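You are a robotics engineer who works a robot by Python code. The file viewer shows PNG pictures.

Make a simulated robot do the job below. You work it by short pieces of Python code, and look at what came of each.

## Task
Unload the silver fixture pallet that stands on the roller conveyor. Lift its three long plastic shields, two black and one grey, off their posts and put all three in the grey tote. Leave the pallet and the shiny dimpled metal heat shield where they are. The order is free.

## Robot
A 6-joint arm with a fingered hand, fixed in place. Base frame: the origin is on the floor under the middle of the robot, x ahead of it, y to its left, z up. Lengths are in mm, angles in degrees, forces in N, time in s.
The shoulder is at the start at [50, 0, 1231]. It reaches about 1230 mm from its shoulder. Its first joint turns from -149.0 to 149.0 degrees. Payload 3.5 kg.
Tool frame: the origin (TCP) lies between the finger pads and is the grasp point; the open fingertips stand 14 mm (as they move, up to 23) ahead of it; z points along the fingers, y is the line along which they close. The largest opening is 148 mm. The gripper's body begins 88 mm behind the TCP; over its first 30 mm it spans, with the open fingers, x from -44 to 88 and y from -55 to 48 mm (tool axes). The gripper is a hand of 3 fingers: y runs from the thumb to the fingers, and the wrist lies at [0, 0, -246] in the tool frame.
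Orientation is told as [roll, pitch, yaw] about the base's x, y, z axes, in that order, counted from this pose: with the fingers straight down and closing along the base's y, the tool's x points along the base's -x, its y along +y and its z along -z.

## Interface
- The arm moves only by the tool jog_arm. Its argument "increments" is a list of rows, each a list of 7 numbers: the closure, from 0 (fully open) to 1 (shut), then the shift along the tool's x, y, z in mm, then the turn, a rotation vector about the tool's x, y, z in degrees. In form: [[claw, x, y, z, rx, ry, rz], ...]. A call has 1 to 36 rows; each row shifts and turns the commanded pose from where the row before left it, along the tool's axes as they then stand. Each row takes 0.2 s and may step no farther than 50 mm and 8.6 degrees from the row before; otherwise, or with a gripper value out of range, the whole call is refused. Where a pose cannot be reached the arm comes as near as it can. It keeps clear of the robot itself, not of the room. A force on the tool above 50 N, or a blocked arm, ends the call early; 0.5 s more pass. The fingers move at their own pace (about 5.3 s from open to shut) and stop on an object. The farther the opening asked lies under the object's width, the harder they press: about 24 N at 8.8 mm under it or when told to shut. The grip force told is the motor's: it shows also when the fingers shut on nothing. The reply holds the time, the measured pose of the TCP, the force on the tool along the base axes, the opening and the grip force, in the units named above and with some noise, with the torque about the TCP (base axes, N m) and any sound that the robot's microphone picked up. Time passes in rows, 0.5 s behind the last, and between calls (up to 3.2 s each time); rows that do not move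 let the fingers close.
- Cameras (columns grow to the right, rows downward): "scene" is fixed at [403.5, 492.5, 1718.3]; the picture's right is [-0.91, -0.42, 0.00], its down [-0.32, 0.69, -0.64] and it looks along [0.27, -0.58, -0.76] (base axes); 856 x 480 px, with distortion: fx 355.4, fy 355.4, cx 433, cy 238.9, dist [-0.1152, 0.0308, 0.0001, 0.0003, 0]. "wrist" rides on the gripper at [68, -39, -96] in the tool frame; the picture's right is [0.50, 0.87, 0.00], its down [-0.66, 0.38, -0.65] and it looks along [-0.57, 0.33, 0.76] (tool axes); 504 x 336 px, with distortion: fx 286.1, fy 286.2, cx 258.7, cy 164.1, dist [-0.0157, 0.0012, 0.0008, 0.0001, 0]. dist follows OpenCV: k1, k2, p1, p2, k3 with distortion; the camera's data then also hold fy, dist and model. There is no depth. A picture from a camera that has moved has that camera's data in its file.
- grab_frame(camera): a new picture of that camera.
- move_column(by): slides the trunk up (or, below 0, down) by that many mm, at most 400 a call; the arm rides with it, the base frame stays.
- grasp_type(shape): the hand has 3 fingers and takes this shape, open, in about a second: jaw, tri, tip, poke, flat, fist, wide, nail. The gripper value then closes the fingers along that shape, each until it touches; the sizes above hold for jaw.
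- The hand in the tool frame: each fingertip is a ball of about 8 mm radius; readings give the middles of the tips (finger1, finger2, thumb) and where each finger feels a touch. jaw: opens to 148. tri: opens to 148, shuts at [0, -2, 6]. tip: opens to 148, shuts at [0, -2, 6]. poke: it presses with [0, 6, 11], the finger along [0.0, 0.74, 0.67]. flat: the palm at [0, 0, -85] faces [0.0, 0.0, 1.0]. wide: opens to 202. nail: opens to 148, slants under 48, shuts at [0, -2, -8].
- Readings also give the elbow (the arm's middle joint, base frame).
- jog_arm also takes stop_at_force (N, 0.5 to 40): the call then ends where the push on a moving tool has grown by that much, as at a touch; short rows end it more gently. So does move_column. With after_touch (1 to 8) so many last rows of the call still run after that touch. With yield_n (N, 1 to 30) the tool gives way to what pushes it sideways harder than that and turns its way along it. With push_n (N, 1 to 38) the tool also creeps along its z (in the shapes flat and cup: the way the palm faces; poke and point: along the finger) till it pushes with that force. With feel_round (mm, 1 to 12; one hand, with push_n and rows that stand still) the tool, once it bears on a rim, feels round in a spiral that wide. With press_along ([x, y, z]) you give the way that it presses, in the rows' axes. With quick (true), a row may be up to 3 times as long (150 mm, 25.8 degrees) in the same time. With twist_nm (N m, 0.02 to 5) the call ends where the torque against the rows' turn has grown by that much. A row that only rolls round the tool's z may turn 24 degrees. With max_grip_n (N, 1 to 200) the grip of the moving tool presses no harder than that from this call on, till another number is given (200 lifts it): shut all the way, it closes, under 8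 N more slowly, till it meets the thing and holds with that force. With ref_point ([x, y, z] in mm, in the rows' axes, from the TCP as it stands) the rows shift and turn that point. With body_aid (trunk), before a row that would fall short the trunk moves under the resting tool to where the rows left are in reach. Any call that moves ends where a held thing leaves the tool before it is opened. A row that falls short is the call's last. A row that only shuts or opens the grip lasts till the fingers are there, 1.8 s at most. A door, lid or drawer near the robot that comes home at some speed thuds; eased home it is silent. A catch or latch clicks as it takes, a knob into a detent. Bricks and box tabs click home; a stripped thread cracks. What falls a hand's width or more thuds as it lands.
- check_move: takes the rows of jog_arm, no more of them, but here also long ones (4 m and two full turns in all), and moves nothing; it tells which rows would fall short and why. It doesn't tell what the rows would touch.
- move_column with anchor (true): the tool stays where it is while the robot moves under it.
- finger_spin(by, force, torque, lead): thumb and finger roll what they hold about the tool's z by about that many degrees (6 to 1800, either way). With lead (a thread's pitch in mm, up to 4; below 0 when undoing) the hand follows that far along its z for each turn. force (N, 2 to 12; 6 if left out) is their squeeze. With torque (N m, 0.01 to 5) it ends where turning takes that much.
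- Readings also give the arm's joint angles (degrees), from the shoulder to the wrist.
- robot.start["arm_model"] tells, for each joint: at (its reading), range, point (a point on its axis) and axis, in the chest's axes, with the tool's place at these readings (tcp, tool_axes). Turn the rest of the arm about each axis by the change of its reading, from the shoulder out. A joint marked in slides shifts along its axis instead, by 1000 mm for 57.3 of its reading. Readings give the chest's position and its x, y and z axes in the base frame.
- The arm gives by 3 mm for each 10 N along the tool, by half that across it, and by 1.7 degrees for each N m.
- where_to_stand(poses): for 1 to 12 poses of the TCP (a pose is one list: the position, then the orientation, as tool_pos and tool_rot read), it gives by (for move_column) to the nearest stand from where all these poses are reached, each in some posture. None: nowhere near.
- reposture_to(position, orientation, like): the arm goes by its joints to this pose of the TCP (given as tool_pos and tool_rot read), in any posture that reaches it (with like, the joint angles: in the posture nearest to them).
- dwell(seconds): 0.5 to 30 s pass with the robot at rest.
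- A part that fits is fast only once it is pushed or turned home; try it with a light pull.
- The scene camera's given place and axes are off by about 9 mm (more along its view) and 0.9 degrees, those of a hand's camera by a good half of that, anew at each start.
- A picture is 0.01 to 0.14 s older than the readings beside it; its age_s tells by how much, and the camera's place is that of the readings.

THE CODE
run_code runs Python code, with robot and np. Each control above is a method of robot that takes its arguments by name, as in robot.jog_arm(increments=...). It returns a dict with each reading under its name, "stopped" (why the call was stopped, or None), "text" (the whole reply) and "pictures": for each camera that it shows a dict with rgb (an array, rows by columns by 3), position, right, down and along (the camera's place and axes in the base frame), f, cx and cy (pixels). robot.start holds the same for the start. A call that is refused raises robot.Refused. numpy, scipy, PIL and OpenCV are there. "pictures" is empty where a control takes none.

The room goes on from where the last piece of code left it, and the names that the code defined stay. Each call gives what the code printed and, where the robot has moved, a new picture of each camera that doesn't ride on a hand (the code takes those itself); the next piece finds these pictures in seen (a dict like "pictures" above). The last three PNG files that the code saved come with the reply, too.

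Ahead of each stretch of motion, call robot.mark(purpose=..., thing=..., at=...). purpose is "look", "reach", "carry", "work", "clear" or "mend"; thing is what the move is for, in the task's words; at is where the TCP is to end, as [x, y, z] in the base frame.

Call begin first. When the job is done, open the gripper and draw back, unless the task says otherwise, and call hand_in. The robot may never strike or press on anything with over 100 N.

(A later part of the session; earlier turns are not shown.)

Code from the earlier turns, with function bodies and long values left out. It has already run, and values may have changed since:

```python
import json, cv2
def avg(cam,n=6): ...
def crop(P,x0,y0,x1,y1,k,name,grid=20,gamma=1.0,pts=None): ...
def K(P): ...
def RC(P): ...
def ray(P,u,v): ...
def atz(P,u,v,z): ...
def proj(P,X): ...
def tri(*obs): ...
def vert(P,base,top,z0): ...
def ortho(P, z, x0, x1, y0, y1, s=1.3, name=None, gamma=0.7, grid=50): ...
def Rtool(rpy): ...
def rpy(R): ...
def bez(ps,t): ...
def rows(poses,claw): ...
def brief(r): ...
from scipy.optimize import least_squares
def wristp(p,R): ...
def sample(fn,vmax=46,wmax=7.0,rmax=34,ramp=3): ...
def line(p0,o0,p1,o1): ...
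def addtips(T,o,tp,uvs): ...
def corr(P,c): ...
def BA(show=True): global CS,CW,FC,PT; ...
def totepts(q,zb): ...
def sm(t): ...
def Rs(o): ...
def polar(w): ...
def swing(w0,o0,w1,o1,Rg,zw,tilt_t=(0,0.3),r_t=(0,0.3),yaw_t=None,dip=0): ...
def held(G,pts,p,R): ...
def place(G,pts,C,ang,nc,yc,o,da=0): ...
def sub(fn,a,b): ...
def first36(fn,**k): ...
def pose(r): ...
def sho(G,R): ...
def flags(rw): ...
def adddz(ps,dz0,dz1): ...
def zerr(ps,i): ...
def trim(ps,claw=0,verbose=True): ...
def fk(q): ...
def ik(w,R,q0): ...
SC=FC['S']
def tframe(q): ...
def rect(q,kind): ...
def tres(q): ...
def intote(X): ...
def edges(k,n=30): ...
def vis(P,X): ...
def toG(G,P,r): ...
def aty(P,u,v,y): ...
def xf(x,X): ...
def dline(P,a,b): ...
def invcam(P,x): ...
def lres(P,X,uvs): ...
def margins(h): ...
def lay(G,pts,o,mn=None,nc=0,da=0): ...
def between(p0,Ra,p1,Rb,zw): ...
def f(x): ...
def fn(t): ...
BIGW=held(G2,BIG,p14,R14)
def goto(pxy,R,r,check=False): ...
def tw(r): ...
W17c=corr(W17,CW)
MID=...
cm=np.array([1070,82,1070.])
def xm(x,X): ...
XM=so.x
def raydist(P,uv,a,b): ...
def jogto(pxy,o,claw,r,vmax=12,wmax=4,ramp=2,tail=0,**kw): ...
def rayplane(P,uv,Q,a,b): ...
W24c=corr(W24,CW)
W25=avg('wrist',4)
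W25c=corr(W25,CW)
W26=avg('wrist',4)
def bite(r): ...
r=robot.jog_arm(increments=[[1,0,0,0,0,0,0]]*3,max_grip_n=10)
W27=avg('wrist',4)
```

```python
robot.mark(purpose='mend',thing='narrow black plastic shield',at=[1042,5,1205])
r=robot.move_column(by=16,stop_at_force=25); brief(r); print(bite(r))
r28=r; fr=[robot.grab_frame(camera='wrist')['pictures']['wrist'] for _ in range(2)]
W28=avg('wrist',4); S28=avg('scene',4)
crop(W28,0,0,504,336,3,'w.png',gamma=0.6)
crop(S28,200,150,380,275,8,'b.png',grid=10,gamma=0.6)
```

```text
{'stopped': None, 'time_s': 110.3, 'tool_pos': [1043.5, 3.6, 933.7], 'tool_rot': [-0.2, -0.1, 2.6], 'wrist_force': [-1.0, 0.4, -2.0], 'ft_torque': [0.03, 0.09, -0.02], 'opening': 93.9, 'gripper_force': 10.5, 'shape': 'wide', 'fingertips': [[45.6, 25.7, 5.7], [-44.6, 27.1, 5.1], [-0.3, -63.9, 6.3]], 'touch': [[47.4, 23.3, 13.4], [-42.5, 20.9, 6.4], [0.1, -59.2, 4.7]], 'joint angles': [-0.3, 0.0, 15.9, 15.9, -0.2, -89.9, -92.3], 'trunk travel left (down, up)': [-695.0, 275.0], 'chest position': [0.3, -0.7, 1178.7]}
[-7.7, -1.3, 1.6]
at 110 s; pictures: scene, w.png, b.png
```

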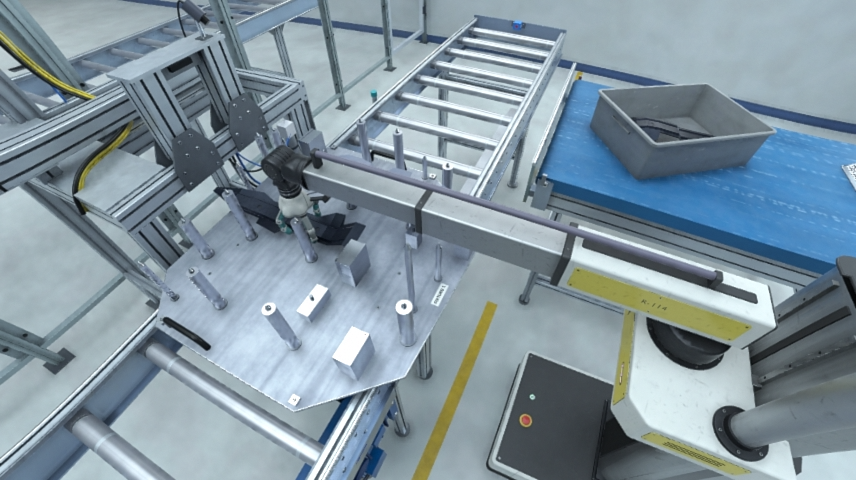

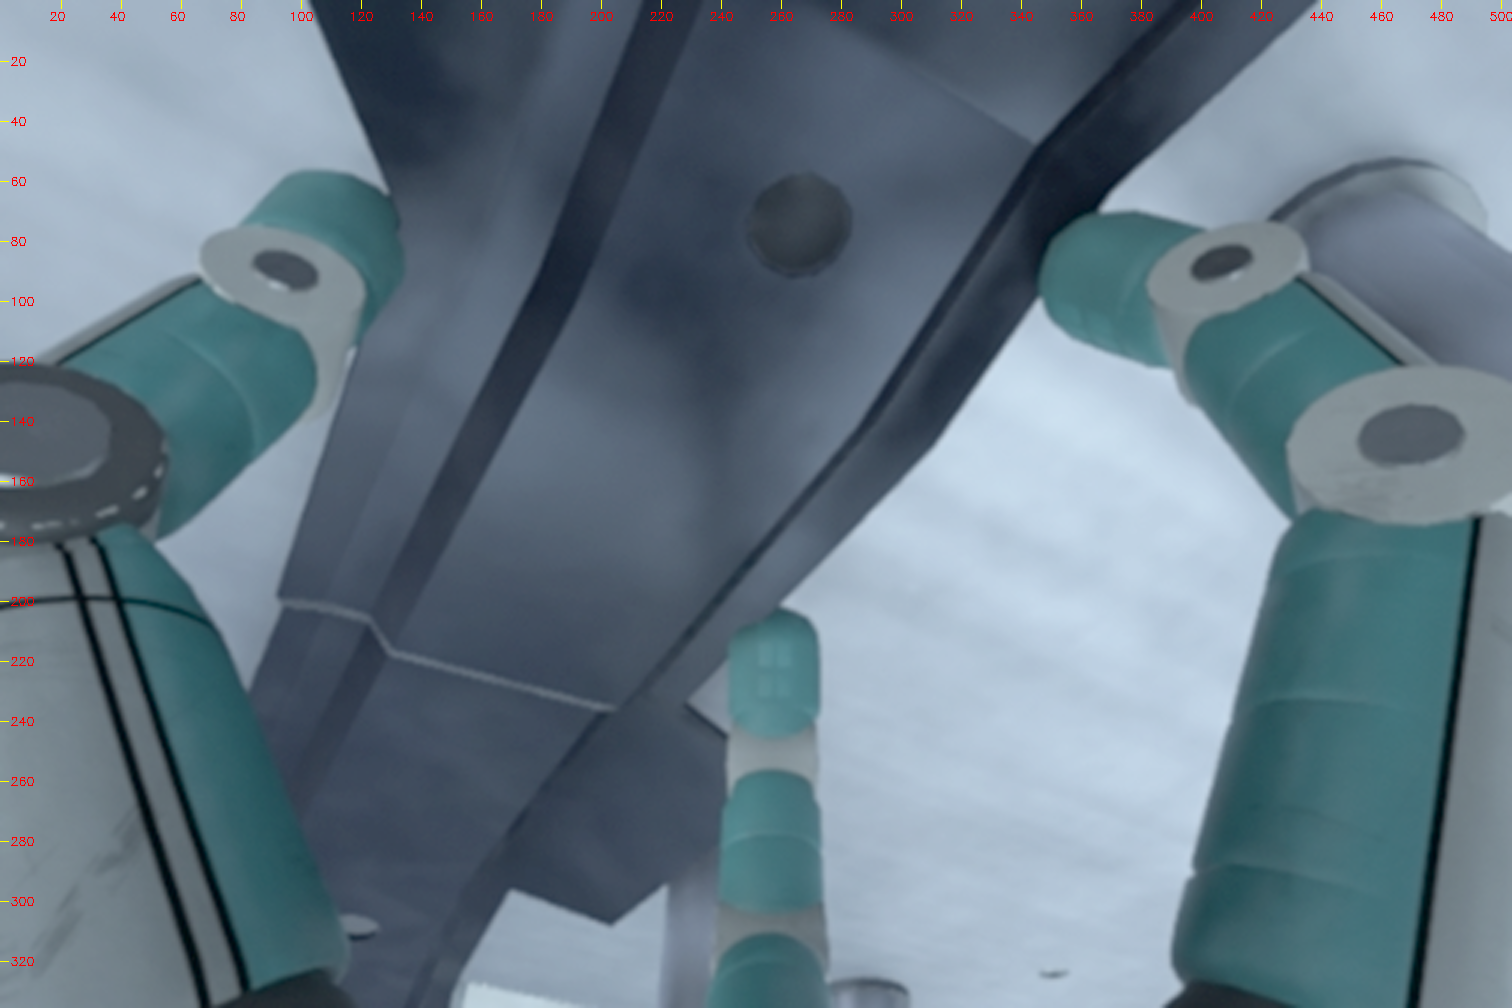

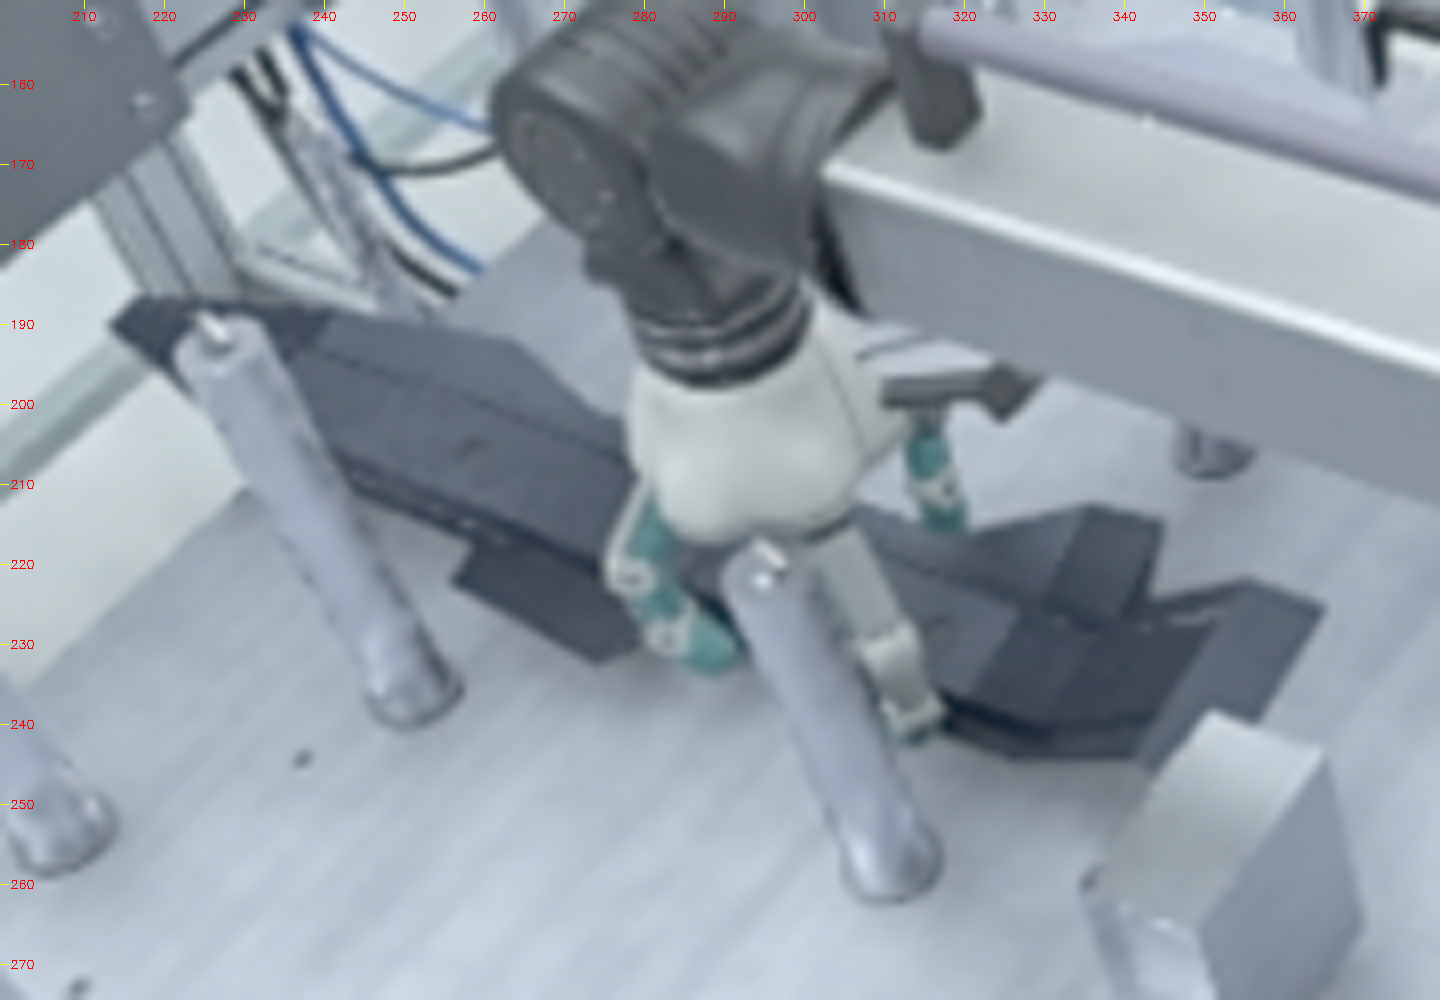

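```python
r=robot.dwell(seconds=2); brief(r); print(bite(r))
W29=avg('wrist',6); S29=avg('scene',8); r29=r
def flow(A,B,pts):
    a=cv2.cvtColor(A['rgb'],cv2.COLOR_RGB2GRAY); b=cv2.cvtColor(B['rgb'],cv2.COLOR_RGB2GRAY); p=np.array(pts,np.float32).reshape(-1,1,2)
    q,st,_=cv2.calcOpticalFlowPyrLK(a,b,p,None,winSize=(31,31),maxLevel=2); return (q-p)[:,0].round(2).tolist()
FP=[(266,75),(345,49),(128,215),(118,308),(407,87)]
print(flow(W28,W29,FP))
print('foot',[atz(SC,*uv,966) for uv in [(365,225.3),(357,239),(355.3,221.5)]],'wing',[atz(SC,*uv,937) for uv in [(345,214.5),(336,212.3)]],'far',atz(SC,262.5,191.5,940),atz(SC,213,190,990))
for n,top,base in [('small R',(416,236.5),(416.5,249)),('small L',(306,317),(313.5,323))]: print(n,vert(SC,base,top,904))
```

```text
{'stopped': None, 'time_s': 112.3, 'tool_pos': [1043.6, 3.5, 933.6], 'tool_rot': [-0.2, 0.0, 2.6], 'wrist_force': [-0.3, 0.6, -1.8], 'mean force': [-0.1, -0.05, -1.9], 'ft_torque': [0.03, 0.11, 0.01], 'opening': 93.9, 'gripper_force': 10.0, 'shape': 'wide', 'fingertips': [[45.6, 25.7, 5.7], [-44.6, 27.1, 5.1], [-0.3, -63.9, 6.3]], 'touch': [[47.4, 22.6, 14.6], [-42.9, 21.2, 5.8], [-0.3, -59.7, 4.3]], 'joint angles': [-0.3, 0.0, 15.9, 15.9, -0.2, -89.9, -92.3], 'trunk travel left (down, up)': [-695.0, 275.0], 'chest position': [0.4, -0.6, 1178.6]}
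[-8.9, -0.7, 2.0]
[[0.10999999940395355, -0.07999999821186066], [0.009999999776482582, -0.07000000029802322], [0.03999999910593033, 0.009999999776482582], [-0.0, -0.009999999776482582], [0.03999999910593033, -0.019999999552965164]]
foot [array([861.8, -54.7, 966. ]), array([855.3,  -1.2, 966. ]), array([895.5, -55.6, 966. ])] wing [array([959.3, -88. , 937. ]), array([990.4, -84.3, 937. ])] far [1272.2  -60.2  940. ] [1376.    35.7  990. ]
small R (array([711.9, -81.6, 904. ]), array([711.6, -81.8, 960.8]))
small L (array([845.5, 243.6, 904. ]), array([849.4, 250.9, 946.2]))
at 112 s; pictures: scene
```

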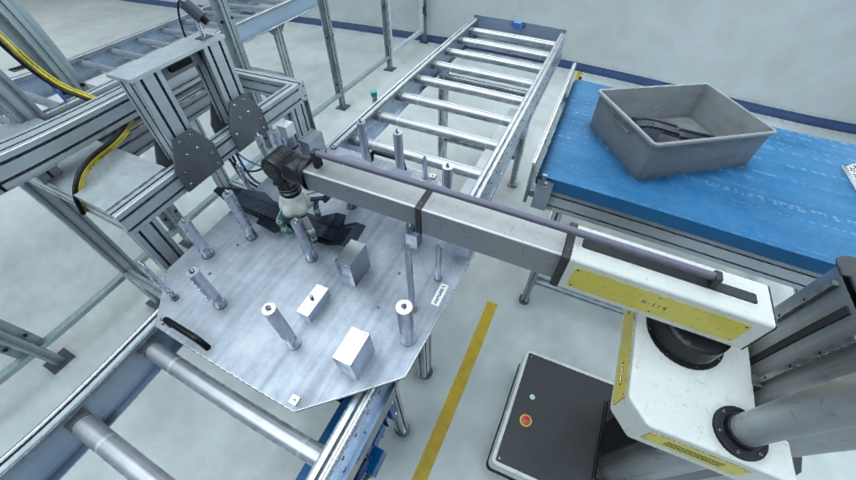

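```python
robot.mark(purpose='carry',thing='narrow black plastic shield',at=[1049,1,1150])
r=jogto([1049,1],[-0.2,-1.3,2.8],1,r,vmax=2,ramp=1.5); brief(r); print(bite(r),flow(W29,avg('wrist',3),FP))
if not r['stopped'] and r['gripper_force']>7:
    r=robot.move_column(by=50,stop_at_force=4); brief(r); print(bite(r))
W30=avg('wrist',4); S30=avg('scene',4); r30=r; print(flow(W29,W30,FP))
crop(W30,0,0,504,336,2.5,'w.png',gamma=0.6)
crop(S30,180,130,380,275,7,'b.png',grid=10,gamma=0.6)
```

```text
rows 5 zerr 0.375 ok wrist r 993.6
{'stopped': None, 'time_s': 113.7, 'tool_pos': [1049.1, 2.3, 934.3], 'tool_rot': [0.0, -1.5, 2.6], 'wrist_force': [0.6, -1.0, -1.6], 'ft_torque': [-0.01, 0.09, 0.03], 'opening': 93.9, 'gripper_force': 10.2, 'shape': 'wide', 'fingertips': [[45.6, 25.7, 5.7], [-44.6, 27.1, 5.1], [-0.3, -63.9, 6.3]], 'touch': [[46.7, 22.8, 14.5], [-43.0, 21.1, 6.2], [0.9, -59.4, 4.4]], 'joint angles': [-0.1, 0.0, 15.8, 15.8, 0.0, -88.5, -92.4], "joints allow a turn about the tool's z of": [260.0, -80.0], 'trunk travel left (down, up)': [-695.0, 275.0], 'chest position': [0.2, -0.6, 1179.2]}
[-8.8, -1.1, 1.9] [[-0.05999999865889549, 0.2199999988079071], [-0.14000000059604645, 0.09000000357627869], [-0.029999999329447746, 0.0], [-0.5199999809265137, 0.7799999713897705], [-0.05000000074505806, 0.20999999344348907]]
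{'stopped': None, 'time_s': 117.2, 'tool_pos': [1048.5, 2.7, 984.5], 'tool_rot': [0.0, -1.5, 2.6], 'wrist_force': [-0.2, -0.2, -1.5], 'ft_torque': [0.03, 0.11, 0.01], 'opening': 93.9, 'gripper_force': 9.6, 'shape': 'wide', 'fingertips': [[45.6, 25.7, 5.7], [-44.6, 27.1, 5.1], [-0.3, -63.9, 6.3]], 'touch': [[46.9, 23.1, 14.0], [-42.2, 21.1, 6.5], [0.1, -58.4, 4.8]], 'joint angles': [-0.2, 0.0, 15.8, 15.8, 0.0, -88.5, -92.4], 'trunk travel left (down, up)': [-745.0, 225.0], 'chest position': [-0.3, -1.2, 1230.4]}
[-8.3, -1.4, 1.5]
[[-27.520000457763672, 22.899999618530273], [-0.14000000059604645, 0.05999999865889549], [0.019999999552965164, 0.05999999865889549], [0.4099999964237213, 0.17000000178813934], [-0.14000000059604645, 0.30000001192092896]]
at 117 s; pictures: scene, w.png, b.png
```

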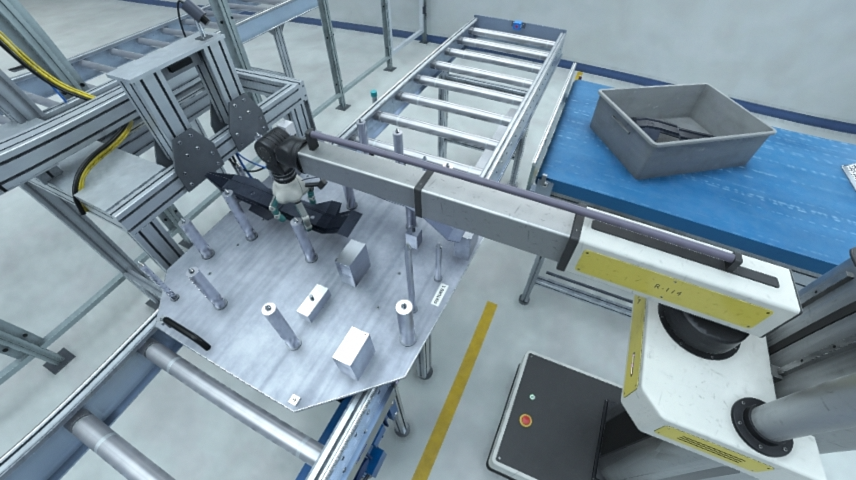

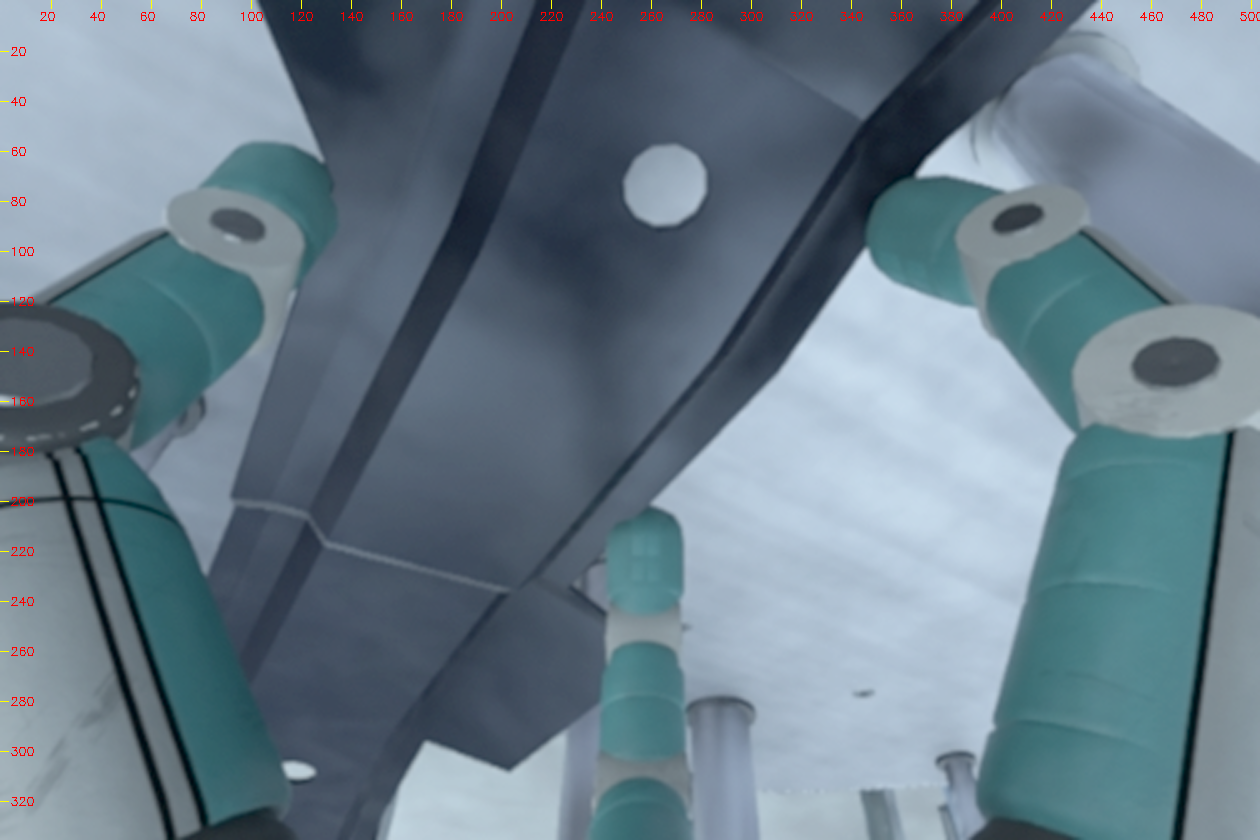

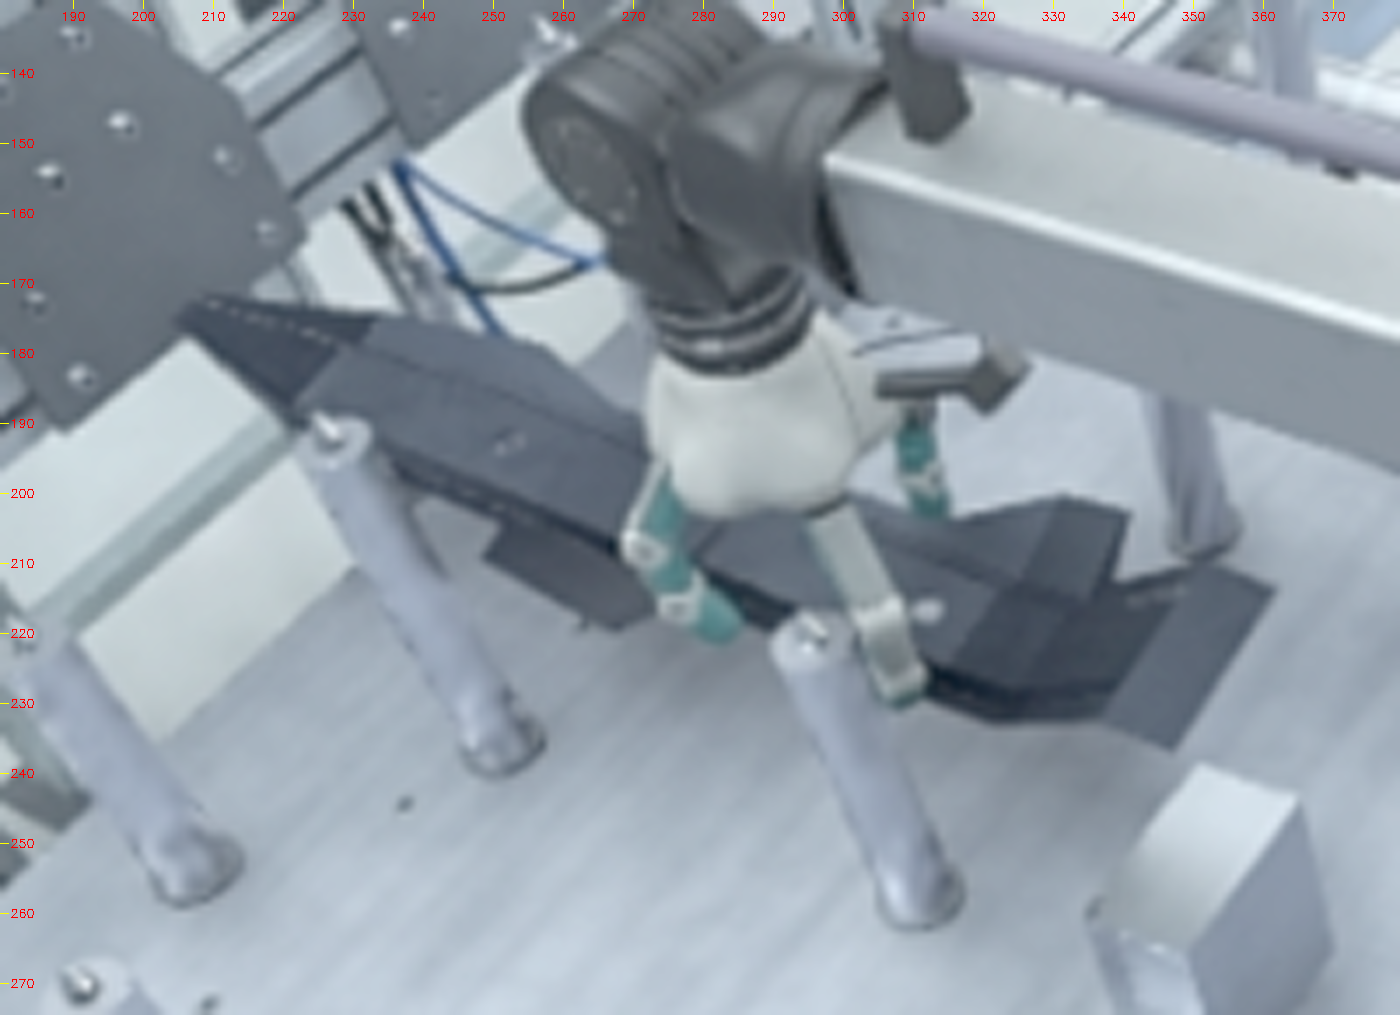

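```python
FP=[(345,49),(128,215),(118,308),(407,87),(287,88)]
r=robot.move_column(by=176,stop_at_force=4); brief(r); print(bite(r))
W31=avg('wrist',4); S31=avg('scene',8); r31=r; print(flow(W30,W31,FP))
crop(W31,0,0,504,336,2.5,'w.png',gamma=0.6)
crop(S31,150,90,380,230,7,'b.png',grid=10,gamma=0.6)
```

```text
{'stopped': None, 'time_s': 128.7, 'tool_pos': [1049.3, 1.8, 1161.5], 'tool_rot': [0.0, -1.5, 2.6], 'wrist_force': [0.1, 0.0, -1.1], 'ft_torque': [0.0, 0.12, 0.04], 'opening': 93.6, 'gripper_force': 10.6, 'shape': 'wide', 'fingertips': [[45.3, 26.8, 6.6], [-44.6, 27.1, 5.1], [-0.4, -64.4, 4.8]], 'touch': [[47.9, 22.6, 13.2], [-43.0, 21.4, 5.9], [-0.1, -59.2, 3.9]], 'joint angles': [-0.1, 0.0, 15.8, 15.8, 0.0, -88.5, -92.5], 'trunk travel left (down, up)': [-921.0, 49.0], 'chest position': [0.5, -0.1, 1406.5]}
[-6.6, -0.8, 0.9]
[[1.059999942779541, 0.5199999809265137], [0.4000000059604645, -0.25999999046325684], [-0.8100000023841858, 7.940000057220459], [2.2699999809265137, 0.23999999463558197], [0.8600000143051147, 0.3100000023841858]]
at 129 s; pictures: scene, w.png, b.png
```

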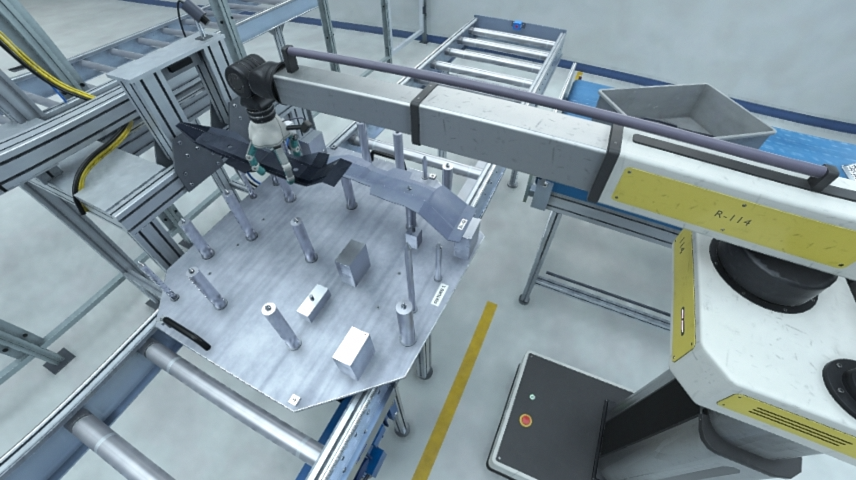

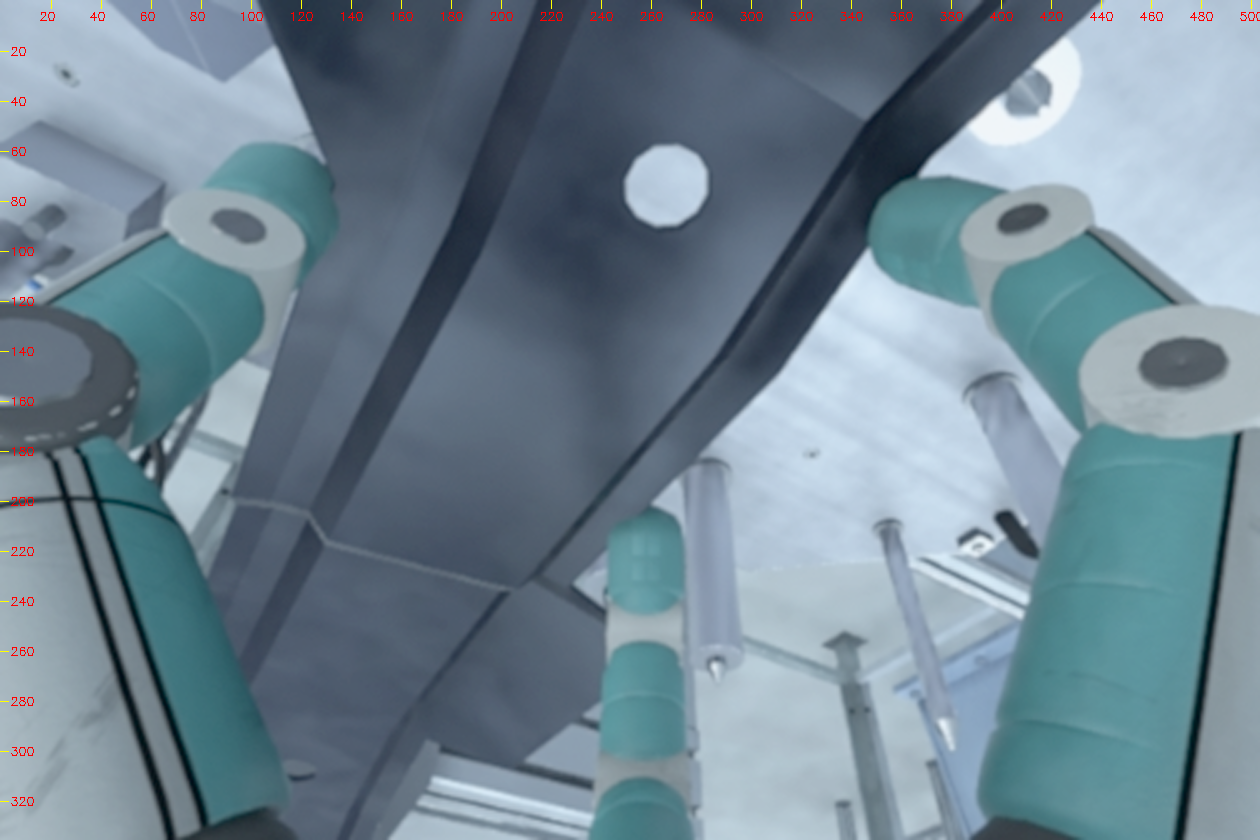

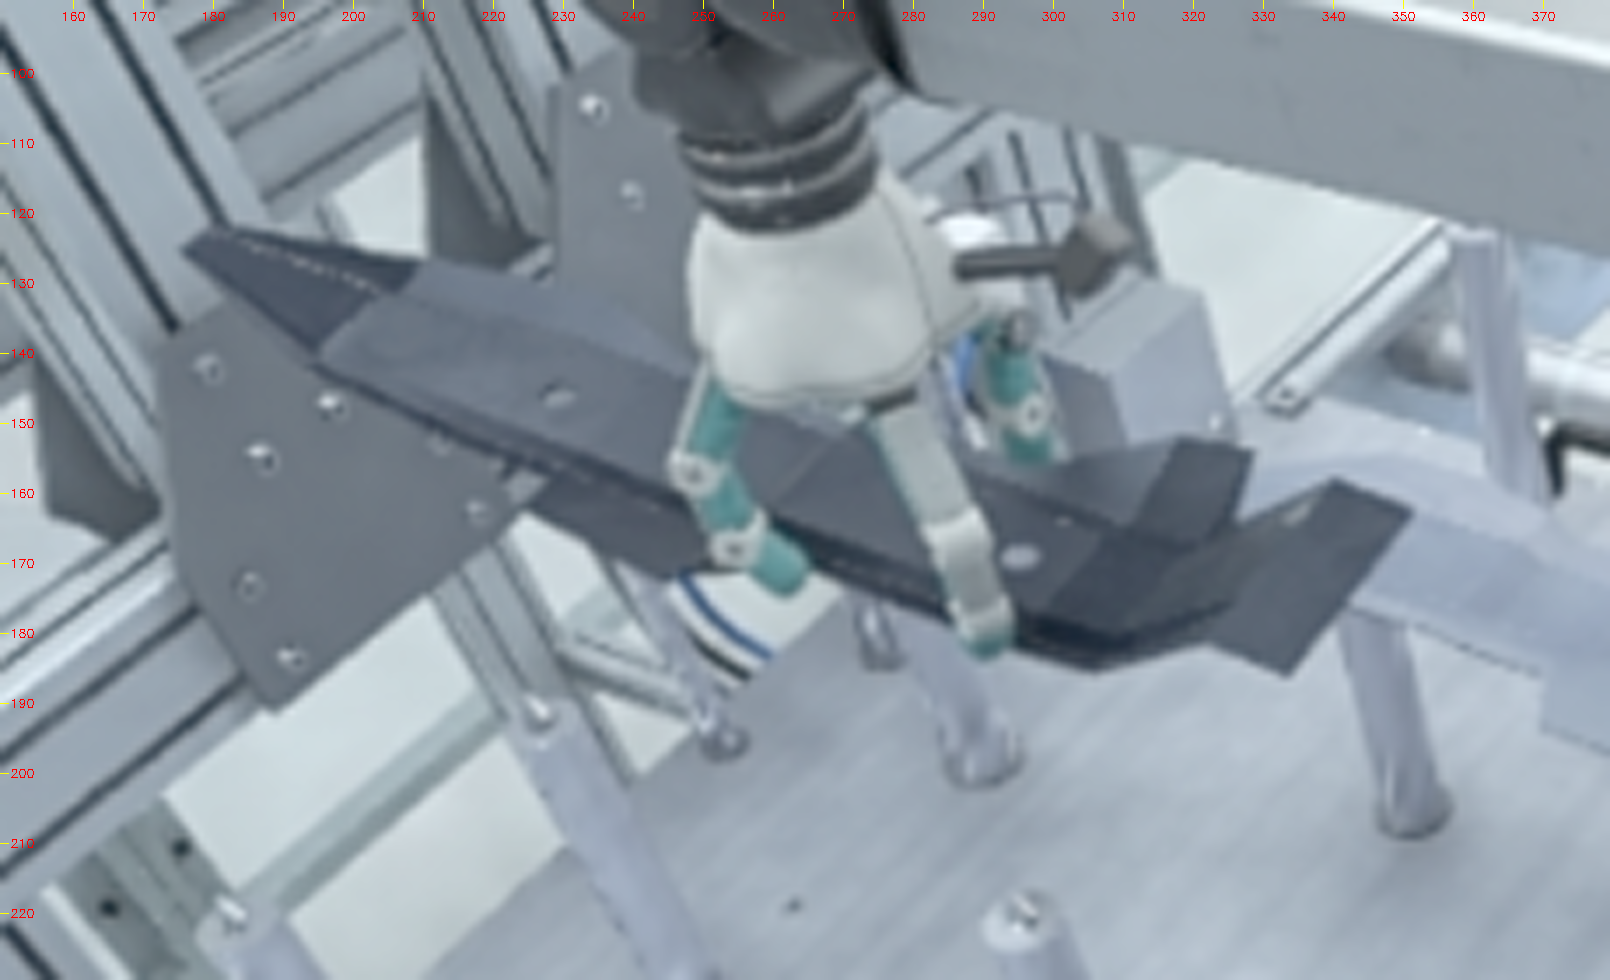

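```python
G4=dict(p=pose(r31)[0],R=pose(r31)[1]); Q30=toG(G4,SC,r30)
U={}
for n,a,b in [('tipP',(175.5,125.3),(204.5,175.3)),('tipM',(181,121.3),(209,171.3)),('footM',(351.5,162.5),(362,214)),('footP',(333.5,186.5),(347,237)),('foot2M',(340,157.8),(352,209.7)),('wingM1',(328.7,153.8),(341,202.7)),('wingM2',(318,151.8),(331.5,200.3)),('wingP1',(245,172.5),(267.5,220)),('wingP2',(224,162),(248.7,209)),('hole1',(295.3,169),(312,216.7)),('hole2',(229,146.3),(252.3,192.8)),('creaseP',(306,185.7),(322.5,233)),('fcreaseP',(194.5,142),(220.5,189)),('fcreaseM',(210,127),(233.3,175)),('wideM',(235,130.5),(257,179))]:
    U[n],e=tri((SC,*a),(Q30,*b)); print(n,U[n],e)
W31c=corr(W31,CW)
print('hole1',tri((SC,295.3,169),(W31c,266.5,74)),'hole2',tri((SC,229,146.3),(W31c,118,307.5)),'wingP2',tri((SC,224,162),(W31c,204,307)))
obm=[(W31c,(975,74,1059),(266.5,74),.3),(W31c,(1203,85,1083),(118,307.5),.5),(SC,(975,74,1059),(295.3,169),1),(SC,(1203,85,1083),(229,146.3),1),(SC,(921,149,1042),(328.7,153.8),1),(SC,(1094,12,1069),(245,172.5),1),(SC,(829,108,998),(351.5,162.5),1),(SC,(831,22,997),(333.5,186.5),1)]
so=least_squares(lambda x:np.concatenate([(proj(P,xm(x,X))[0]-uv)*w for P,X,uv,w in obm]),XM+[0,0,240,0,0,3]); XU=so.x; print(XU,so.fun.round(1))
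def invm(P,x):
    M=Rs(x[3:6]).T; Q=dict(P); Q['position']=cm+M@(P['position']-x[:3])
    for k in ('right','down','along'): Q[k]=M@P[k]
    return Q
tip,e=tri((invm(SC,XU),175.5,125.3),(W17c,329.5,308.5)); print('tip in model',tip,e,xm(XU,tip),xm(XU,MID[:2]))
print(intote(BIGW))
```

```text
tipP [1380.5   32.3 1224.8] [0.1, 0.1]
tipM [1380.9   12.8 1225.6] [0.2, 0.2]
footM [ 861.5  -52.1 1193.8] [0.3, 0.3]
footP [ 859.    29.7 1184.8] [0.4, 0.4]
foot2M [ 891.7  -49.7 1200.2] [0.2, 0.2]
wingM1 [ 962.3  -88.2 1164.7] [0.5, 0.5]
wingM2 [ 997.   -87.2 1161.7] [0.3, 0.3]
wingP1 [1128.3   54.5 1156.2] [1.0, 1.0]
wingP2 [1211.7   46.2 1159.3] [0.0, 0.0]
hole1 [1018.2  -14.  1151.4] [0.5, 0.5]
hole2 [1254.4  -13.4 1158.5] [0.7, 0.7]
creaseP [ 955.4   22.7 1147. ] [0.1, 0.1]
fcreaseP [1350.2   23.5 1171.7] [0.7, 0.7]
fcreaseM [1342.   -34.7 1186.8] [1.4, 1.4]
wideM [1252.3  -49.3 1188. ] [0.1, 0.1]
hole1 (array([1016.6,  -12.9, 1153. ]), [0.3, 0.3]) hole2 (array([1244. ,   -6.5, 1166.2]), [0.5, 0.5]) wingP2 (array([1202.5,   51.2, 1166.2]), [0.4, 0.4])
[1111.8  -14.1 1156.8  176.4   -9.5    4.8] [-0.  -1.3 -0.1 -0.1  0.3  0.4 -0.2 -0.3 -0.3 -0.7 -1.9  0.3  0.1  0.2
 -0.6 -0.3]
tip in model [1345.1   55.5 1042.2] [1.6, 1.6] [1375.5   36.1 1228.1] [[ 859.5   29.4 1183.2]
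 [ 864.9  -56.3 1187.3]]
[[ 256.2  -73.1  888.4]
 [ 221.8 -136.2  884.3]
 [ 171.3 -157.7  882.6]
 [ 122.2 -153.4  914. ]
 [  99.  -140.   936.2]
 [  72.6 -109.7  955.7]
 [ -49.9  -30.4  939.3]
 [-184.8   47.3  928.1]
 [-220.7   93.7  919.5]
 [-199.   133.2  919.1]
 [ -30.5   93.4  924.5]
 [   6.5   77.7  926.1]
 [  92.4   20.9  938.2]
 [ 152.5    7.7  936.2]
 [ 197.5  -15.7  918. ]
 [ 229.7  -50.7  888.6]
 [-234.1  164.7  886.1]
 [-257.6  121.7  885.3]]
at 129 s; pictures: none, as the robot has not moved
```

```python
UP=np.array([[1378,34,1226],[1379,13,1226],[862,-54,1191],[859,30,1184],[892,-51,1196],[962,-88,1164],[997,-87,1162],[1043,-56,1155],[1128,-53,1156],[1270,-60,1172],[1336,-30,1187],[1338,30,1182],[1206,50,1164],[1126,56,1159],[1112,26,1155],[955,23,1143],[955,-42,1144],[1135,-38,1148],[1135,16,1148]],float)
for o in ([0,-7,-4],[3,-7,-4],[0,-5,-4]):
    p,R,m,pl=lay(G4,UP,o,mn=13); print(o,p,rpy(R),m,pl)
oU=[2,-7,-4]; pU,RU,m,pl=lay(G4,UP,oU,mn=13)
P,q1=goto(pU,RU,r31,True); q0=np.array(r31['joint angles']); q0[2:4]=ik(wristp(*pose(r31)),G4['R'],q0)[2:4]
zw=1406.3
for t in np.linspace(0,1,9):
    a,b=fk(q0*(1-t)+np.array(q1)*t); a=a+[0,0,zw]; h=held(G4,UP,a,b); print(a,h[:,2].min().round(),h[0],h[3])
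print('tall',tri((SC,257,131.5),(W17c,256,300)),tri((SC,273.5,128),(W17c,207,292)))
a,b=fk(q0*0.74+np.array(q1)*0.26)
robot.mark(purpose='carry',thing='narrow black plastic shield',at=[float(pU[0]),float(pU[1]),925])
r=goto(a,b,r31); brief(r); print(bite(r)); W32=avg('wrist',4); print(flow(W31,W32,FP)); r32=r
crop(W32,0,0,504,336,2.5,'w.png',gamma=0.6)
```

```text
[0, -7, -4] [   2.7 -944.8  914.9] [  -0.3   -8.5 -144.8] [ 17.3  17.3  13.  226.1] (np.float64(925.2222098932199), np.float64(-91.04744330233987))
[3, -7, -4] [   2.5 -944.9  916.1] [   2.7   -8.6 -144.9] [ 17.6  17.6  13.  226.1] (np.float64(914.5825458160677), np.float64(-91.50168357076168))
[0, -5, -4] [   4.2 -943.7  911.6] [  -0.2   -6.5 -144.8] [ 15.7  15.7  13.  226.1] (np.float64(928.7834511869936), np.float64(-91.39246474697076))
[1049.3    1.6 1160.8] 1142.0 [1378.    33.9 1225.2] [ 859.    29.8 1183.2]
[1022.6 -198.3 1160.8] 1141.0 [1344.1 -270.9 1229. ] [ 850.9 -111.  1180.8]
[ 956.7 -387.4 1161. ] 1140.0 [1238.  -557.1 1233.7] [ 821.2 -250.1 1178. ]
[ 854.6 -558.3 1161.2] 1138.0 [1067.3 -807.2 1239.1] [ 769.4 -384.9 1175.2]
[ 721.1 -704.1 1161.5] 1137.0 [  843.8 -1006.2  1244.9] [ 694.9 -512.5 1172.3]
[ 562.  -819.2 1161.9] 1136.0 [  582.6 -1143.1  1251.1] [ 597.5 -629.  1169.6]
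[ 384.1 -899.4 1162.3] 1135.0 [  301.3 -1211.4  1257.2] [ 477.8 -729.9 1167.1]
[ 195.  -941.7 1162.9] 1135.0 [   18.  -1209.8  1263.1] [ 337.2 -810.2 1165.1]
[   2.6 -945.  1163.4] 1133.0 [ -249.6 -1141.5  1268.6] [ 178.9 -864.9 1163.5]
tall (array([1302.5, -154.3, 1095.7]), [11.0, 11.0]) (array([1319.9, -229.9, 1075.8]), [5.2, 5.2])
{'stopped': None, 'time_s': 130.8, 'tool_pos': [949.5, -402.0, 1161.0], 'tool_rot': [-0.8, -3.1, -35.8], 'wrist_force': [0.0, 0.3, -1.1], 'ft_torque': [0.07, 0.03, -0.03], 'opening': 93.6, 'gripper_force': 9.9, 'shape': 'wide', 'fingertips': [[45.3, 26.8, 6.6], [-42.4, 27.0, 6.0], [-0.4, -64.4, 4.8]], 'touch': [[47.9, 22.3, 13.6], [-43.4, 21.1, 6.6], [-0.3, -58.9, 4.3]], 'joint angles': [23.7, 0.0, 15.3, 15.3, -1.4, -87.1, -77.9], 'trunk travel left (down, up)': [-921.0, 49.0], 'chest position': [0.5, -0.2, 1406.5]}
[-7.0, -0.6, 0.5]
[[-1.4600000381469727, 1.2000000476837158], [-0.5299999713897705, -0.6100000143051147], [0.15000000596046448, 0.7699999809265137], [0.33000001311302185, -0.3199999928474426], [-10.899999618530273, 3.9600000381469727]]
at 131 s; pictures: scene, w.png
```

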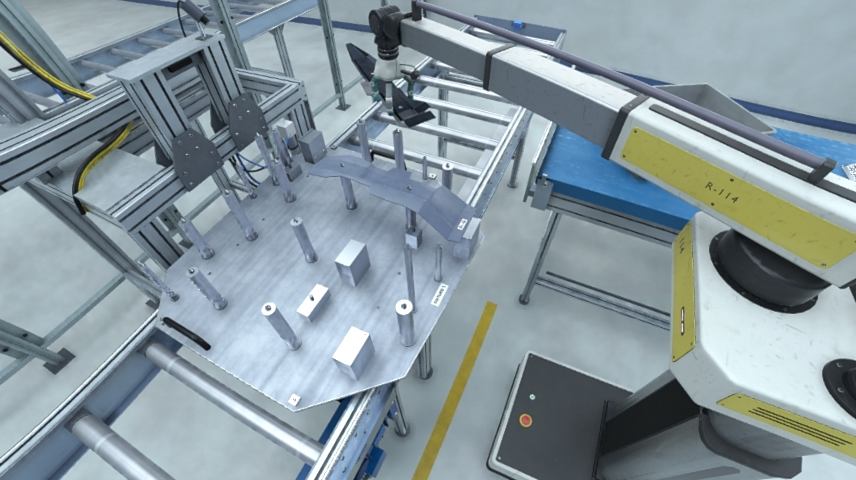

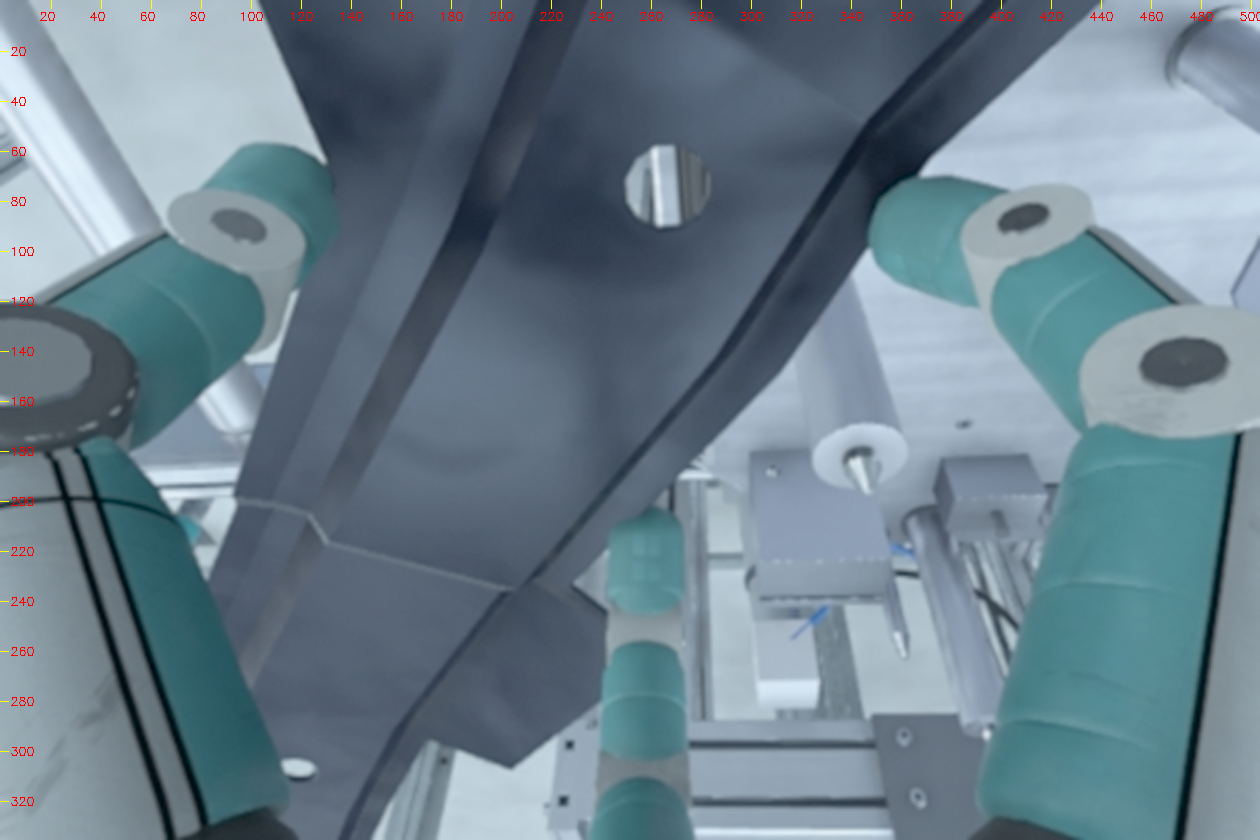

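```python
r=goto(pU,RU,r); brief(r); print(bite(r)); W33=avg('wrist',5); S33=avg('scene',8); r33=r
h=held(G4,UP,*pose(r)); print(margins(h))
crop(W33,0,0,504,336,2.5,'w.png',gamma=0.7,pts=vis(corr(W33,CW),edges('i')))
crop(S33,590,20,800,170,7,'b.png',grid=10,gamma=0.8,pts=proj(SC,h))
```

```text
{'stopped': None, 'time_s': 135.4, 'tool_pos': [1.7, -944.5, 1162.4], 'tool_rot': [1.8, -8.5, -144.7], 'wrist_force': [0.5, 0.1, -2.2], 'ft_torque': [0.02, -0.15, -0.01], 'opening': 93.6, 'gripper_force': 10.0, 'shape': 'wide', 'fingertips': [[45.3, 26.8, 6.6], [-42.4, 27.0, 6.0], [-0.4, -64.4, 4.8]], 'touch': [[48.1, 23.0, 13.4], [-43.7, 21.0, 6.2], [-0.4, -58.7, 4.1]], 'joint angles': [91.4, 0.0, 13.7, 13.7, -5.8, -83.5, -36.5], 'trunk travel left (down, up)': [-921.0, 49.0], 'chest position': [0.1, -0.6, 1406.1]}
[-6.8, -0.2, 0.7]
[ 18.2  16.9  12.  226.6]
at 135 s; pictures: scene, w.png, b.png
```

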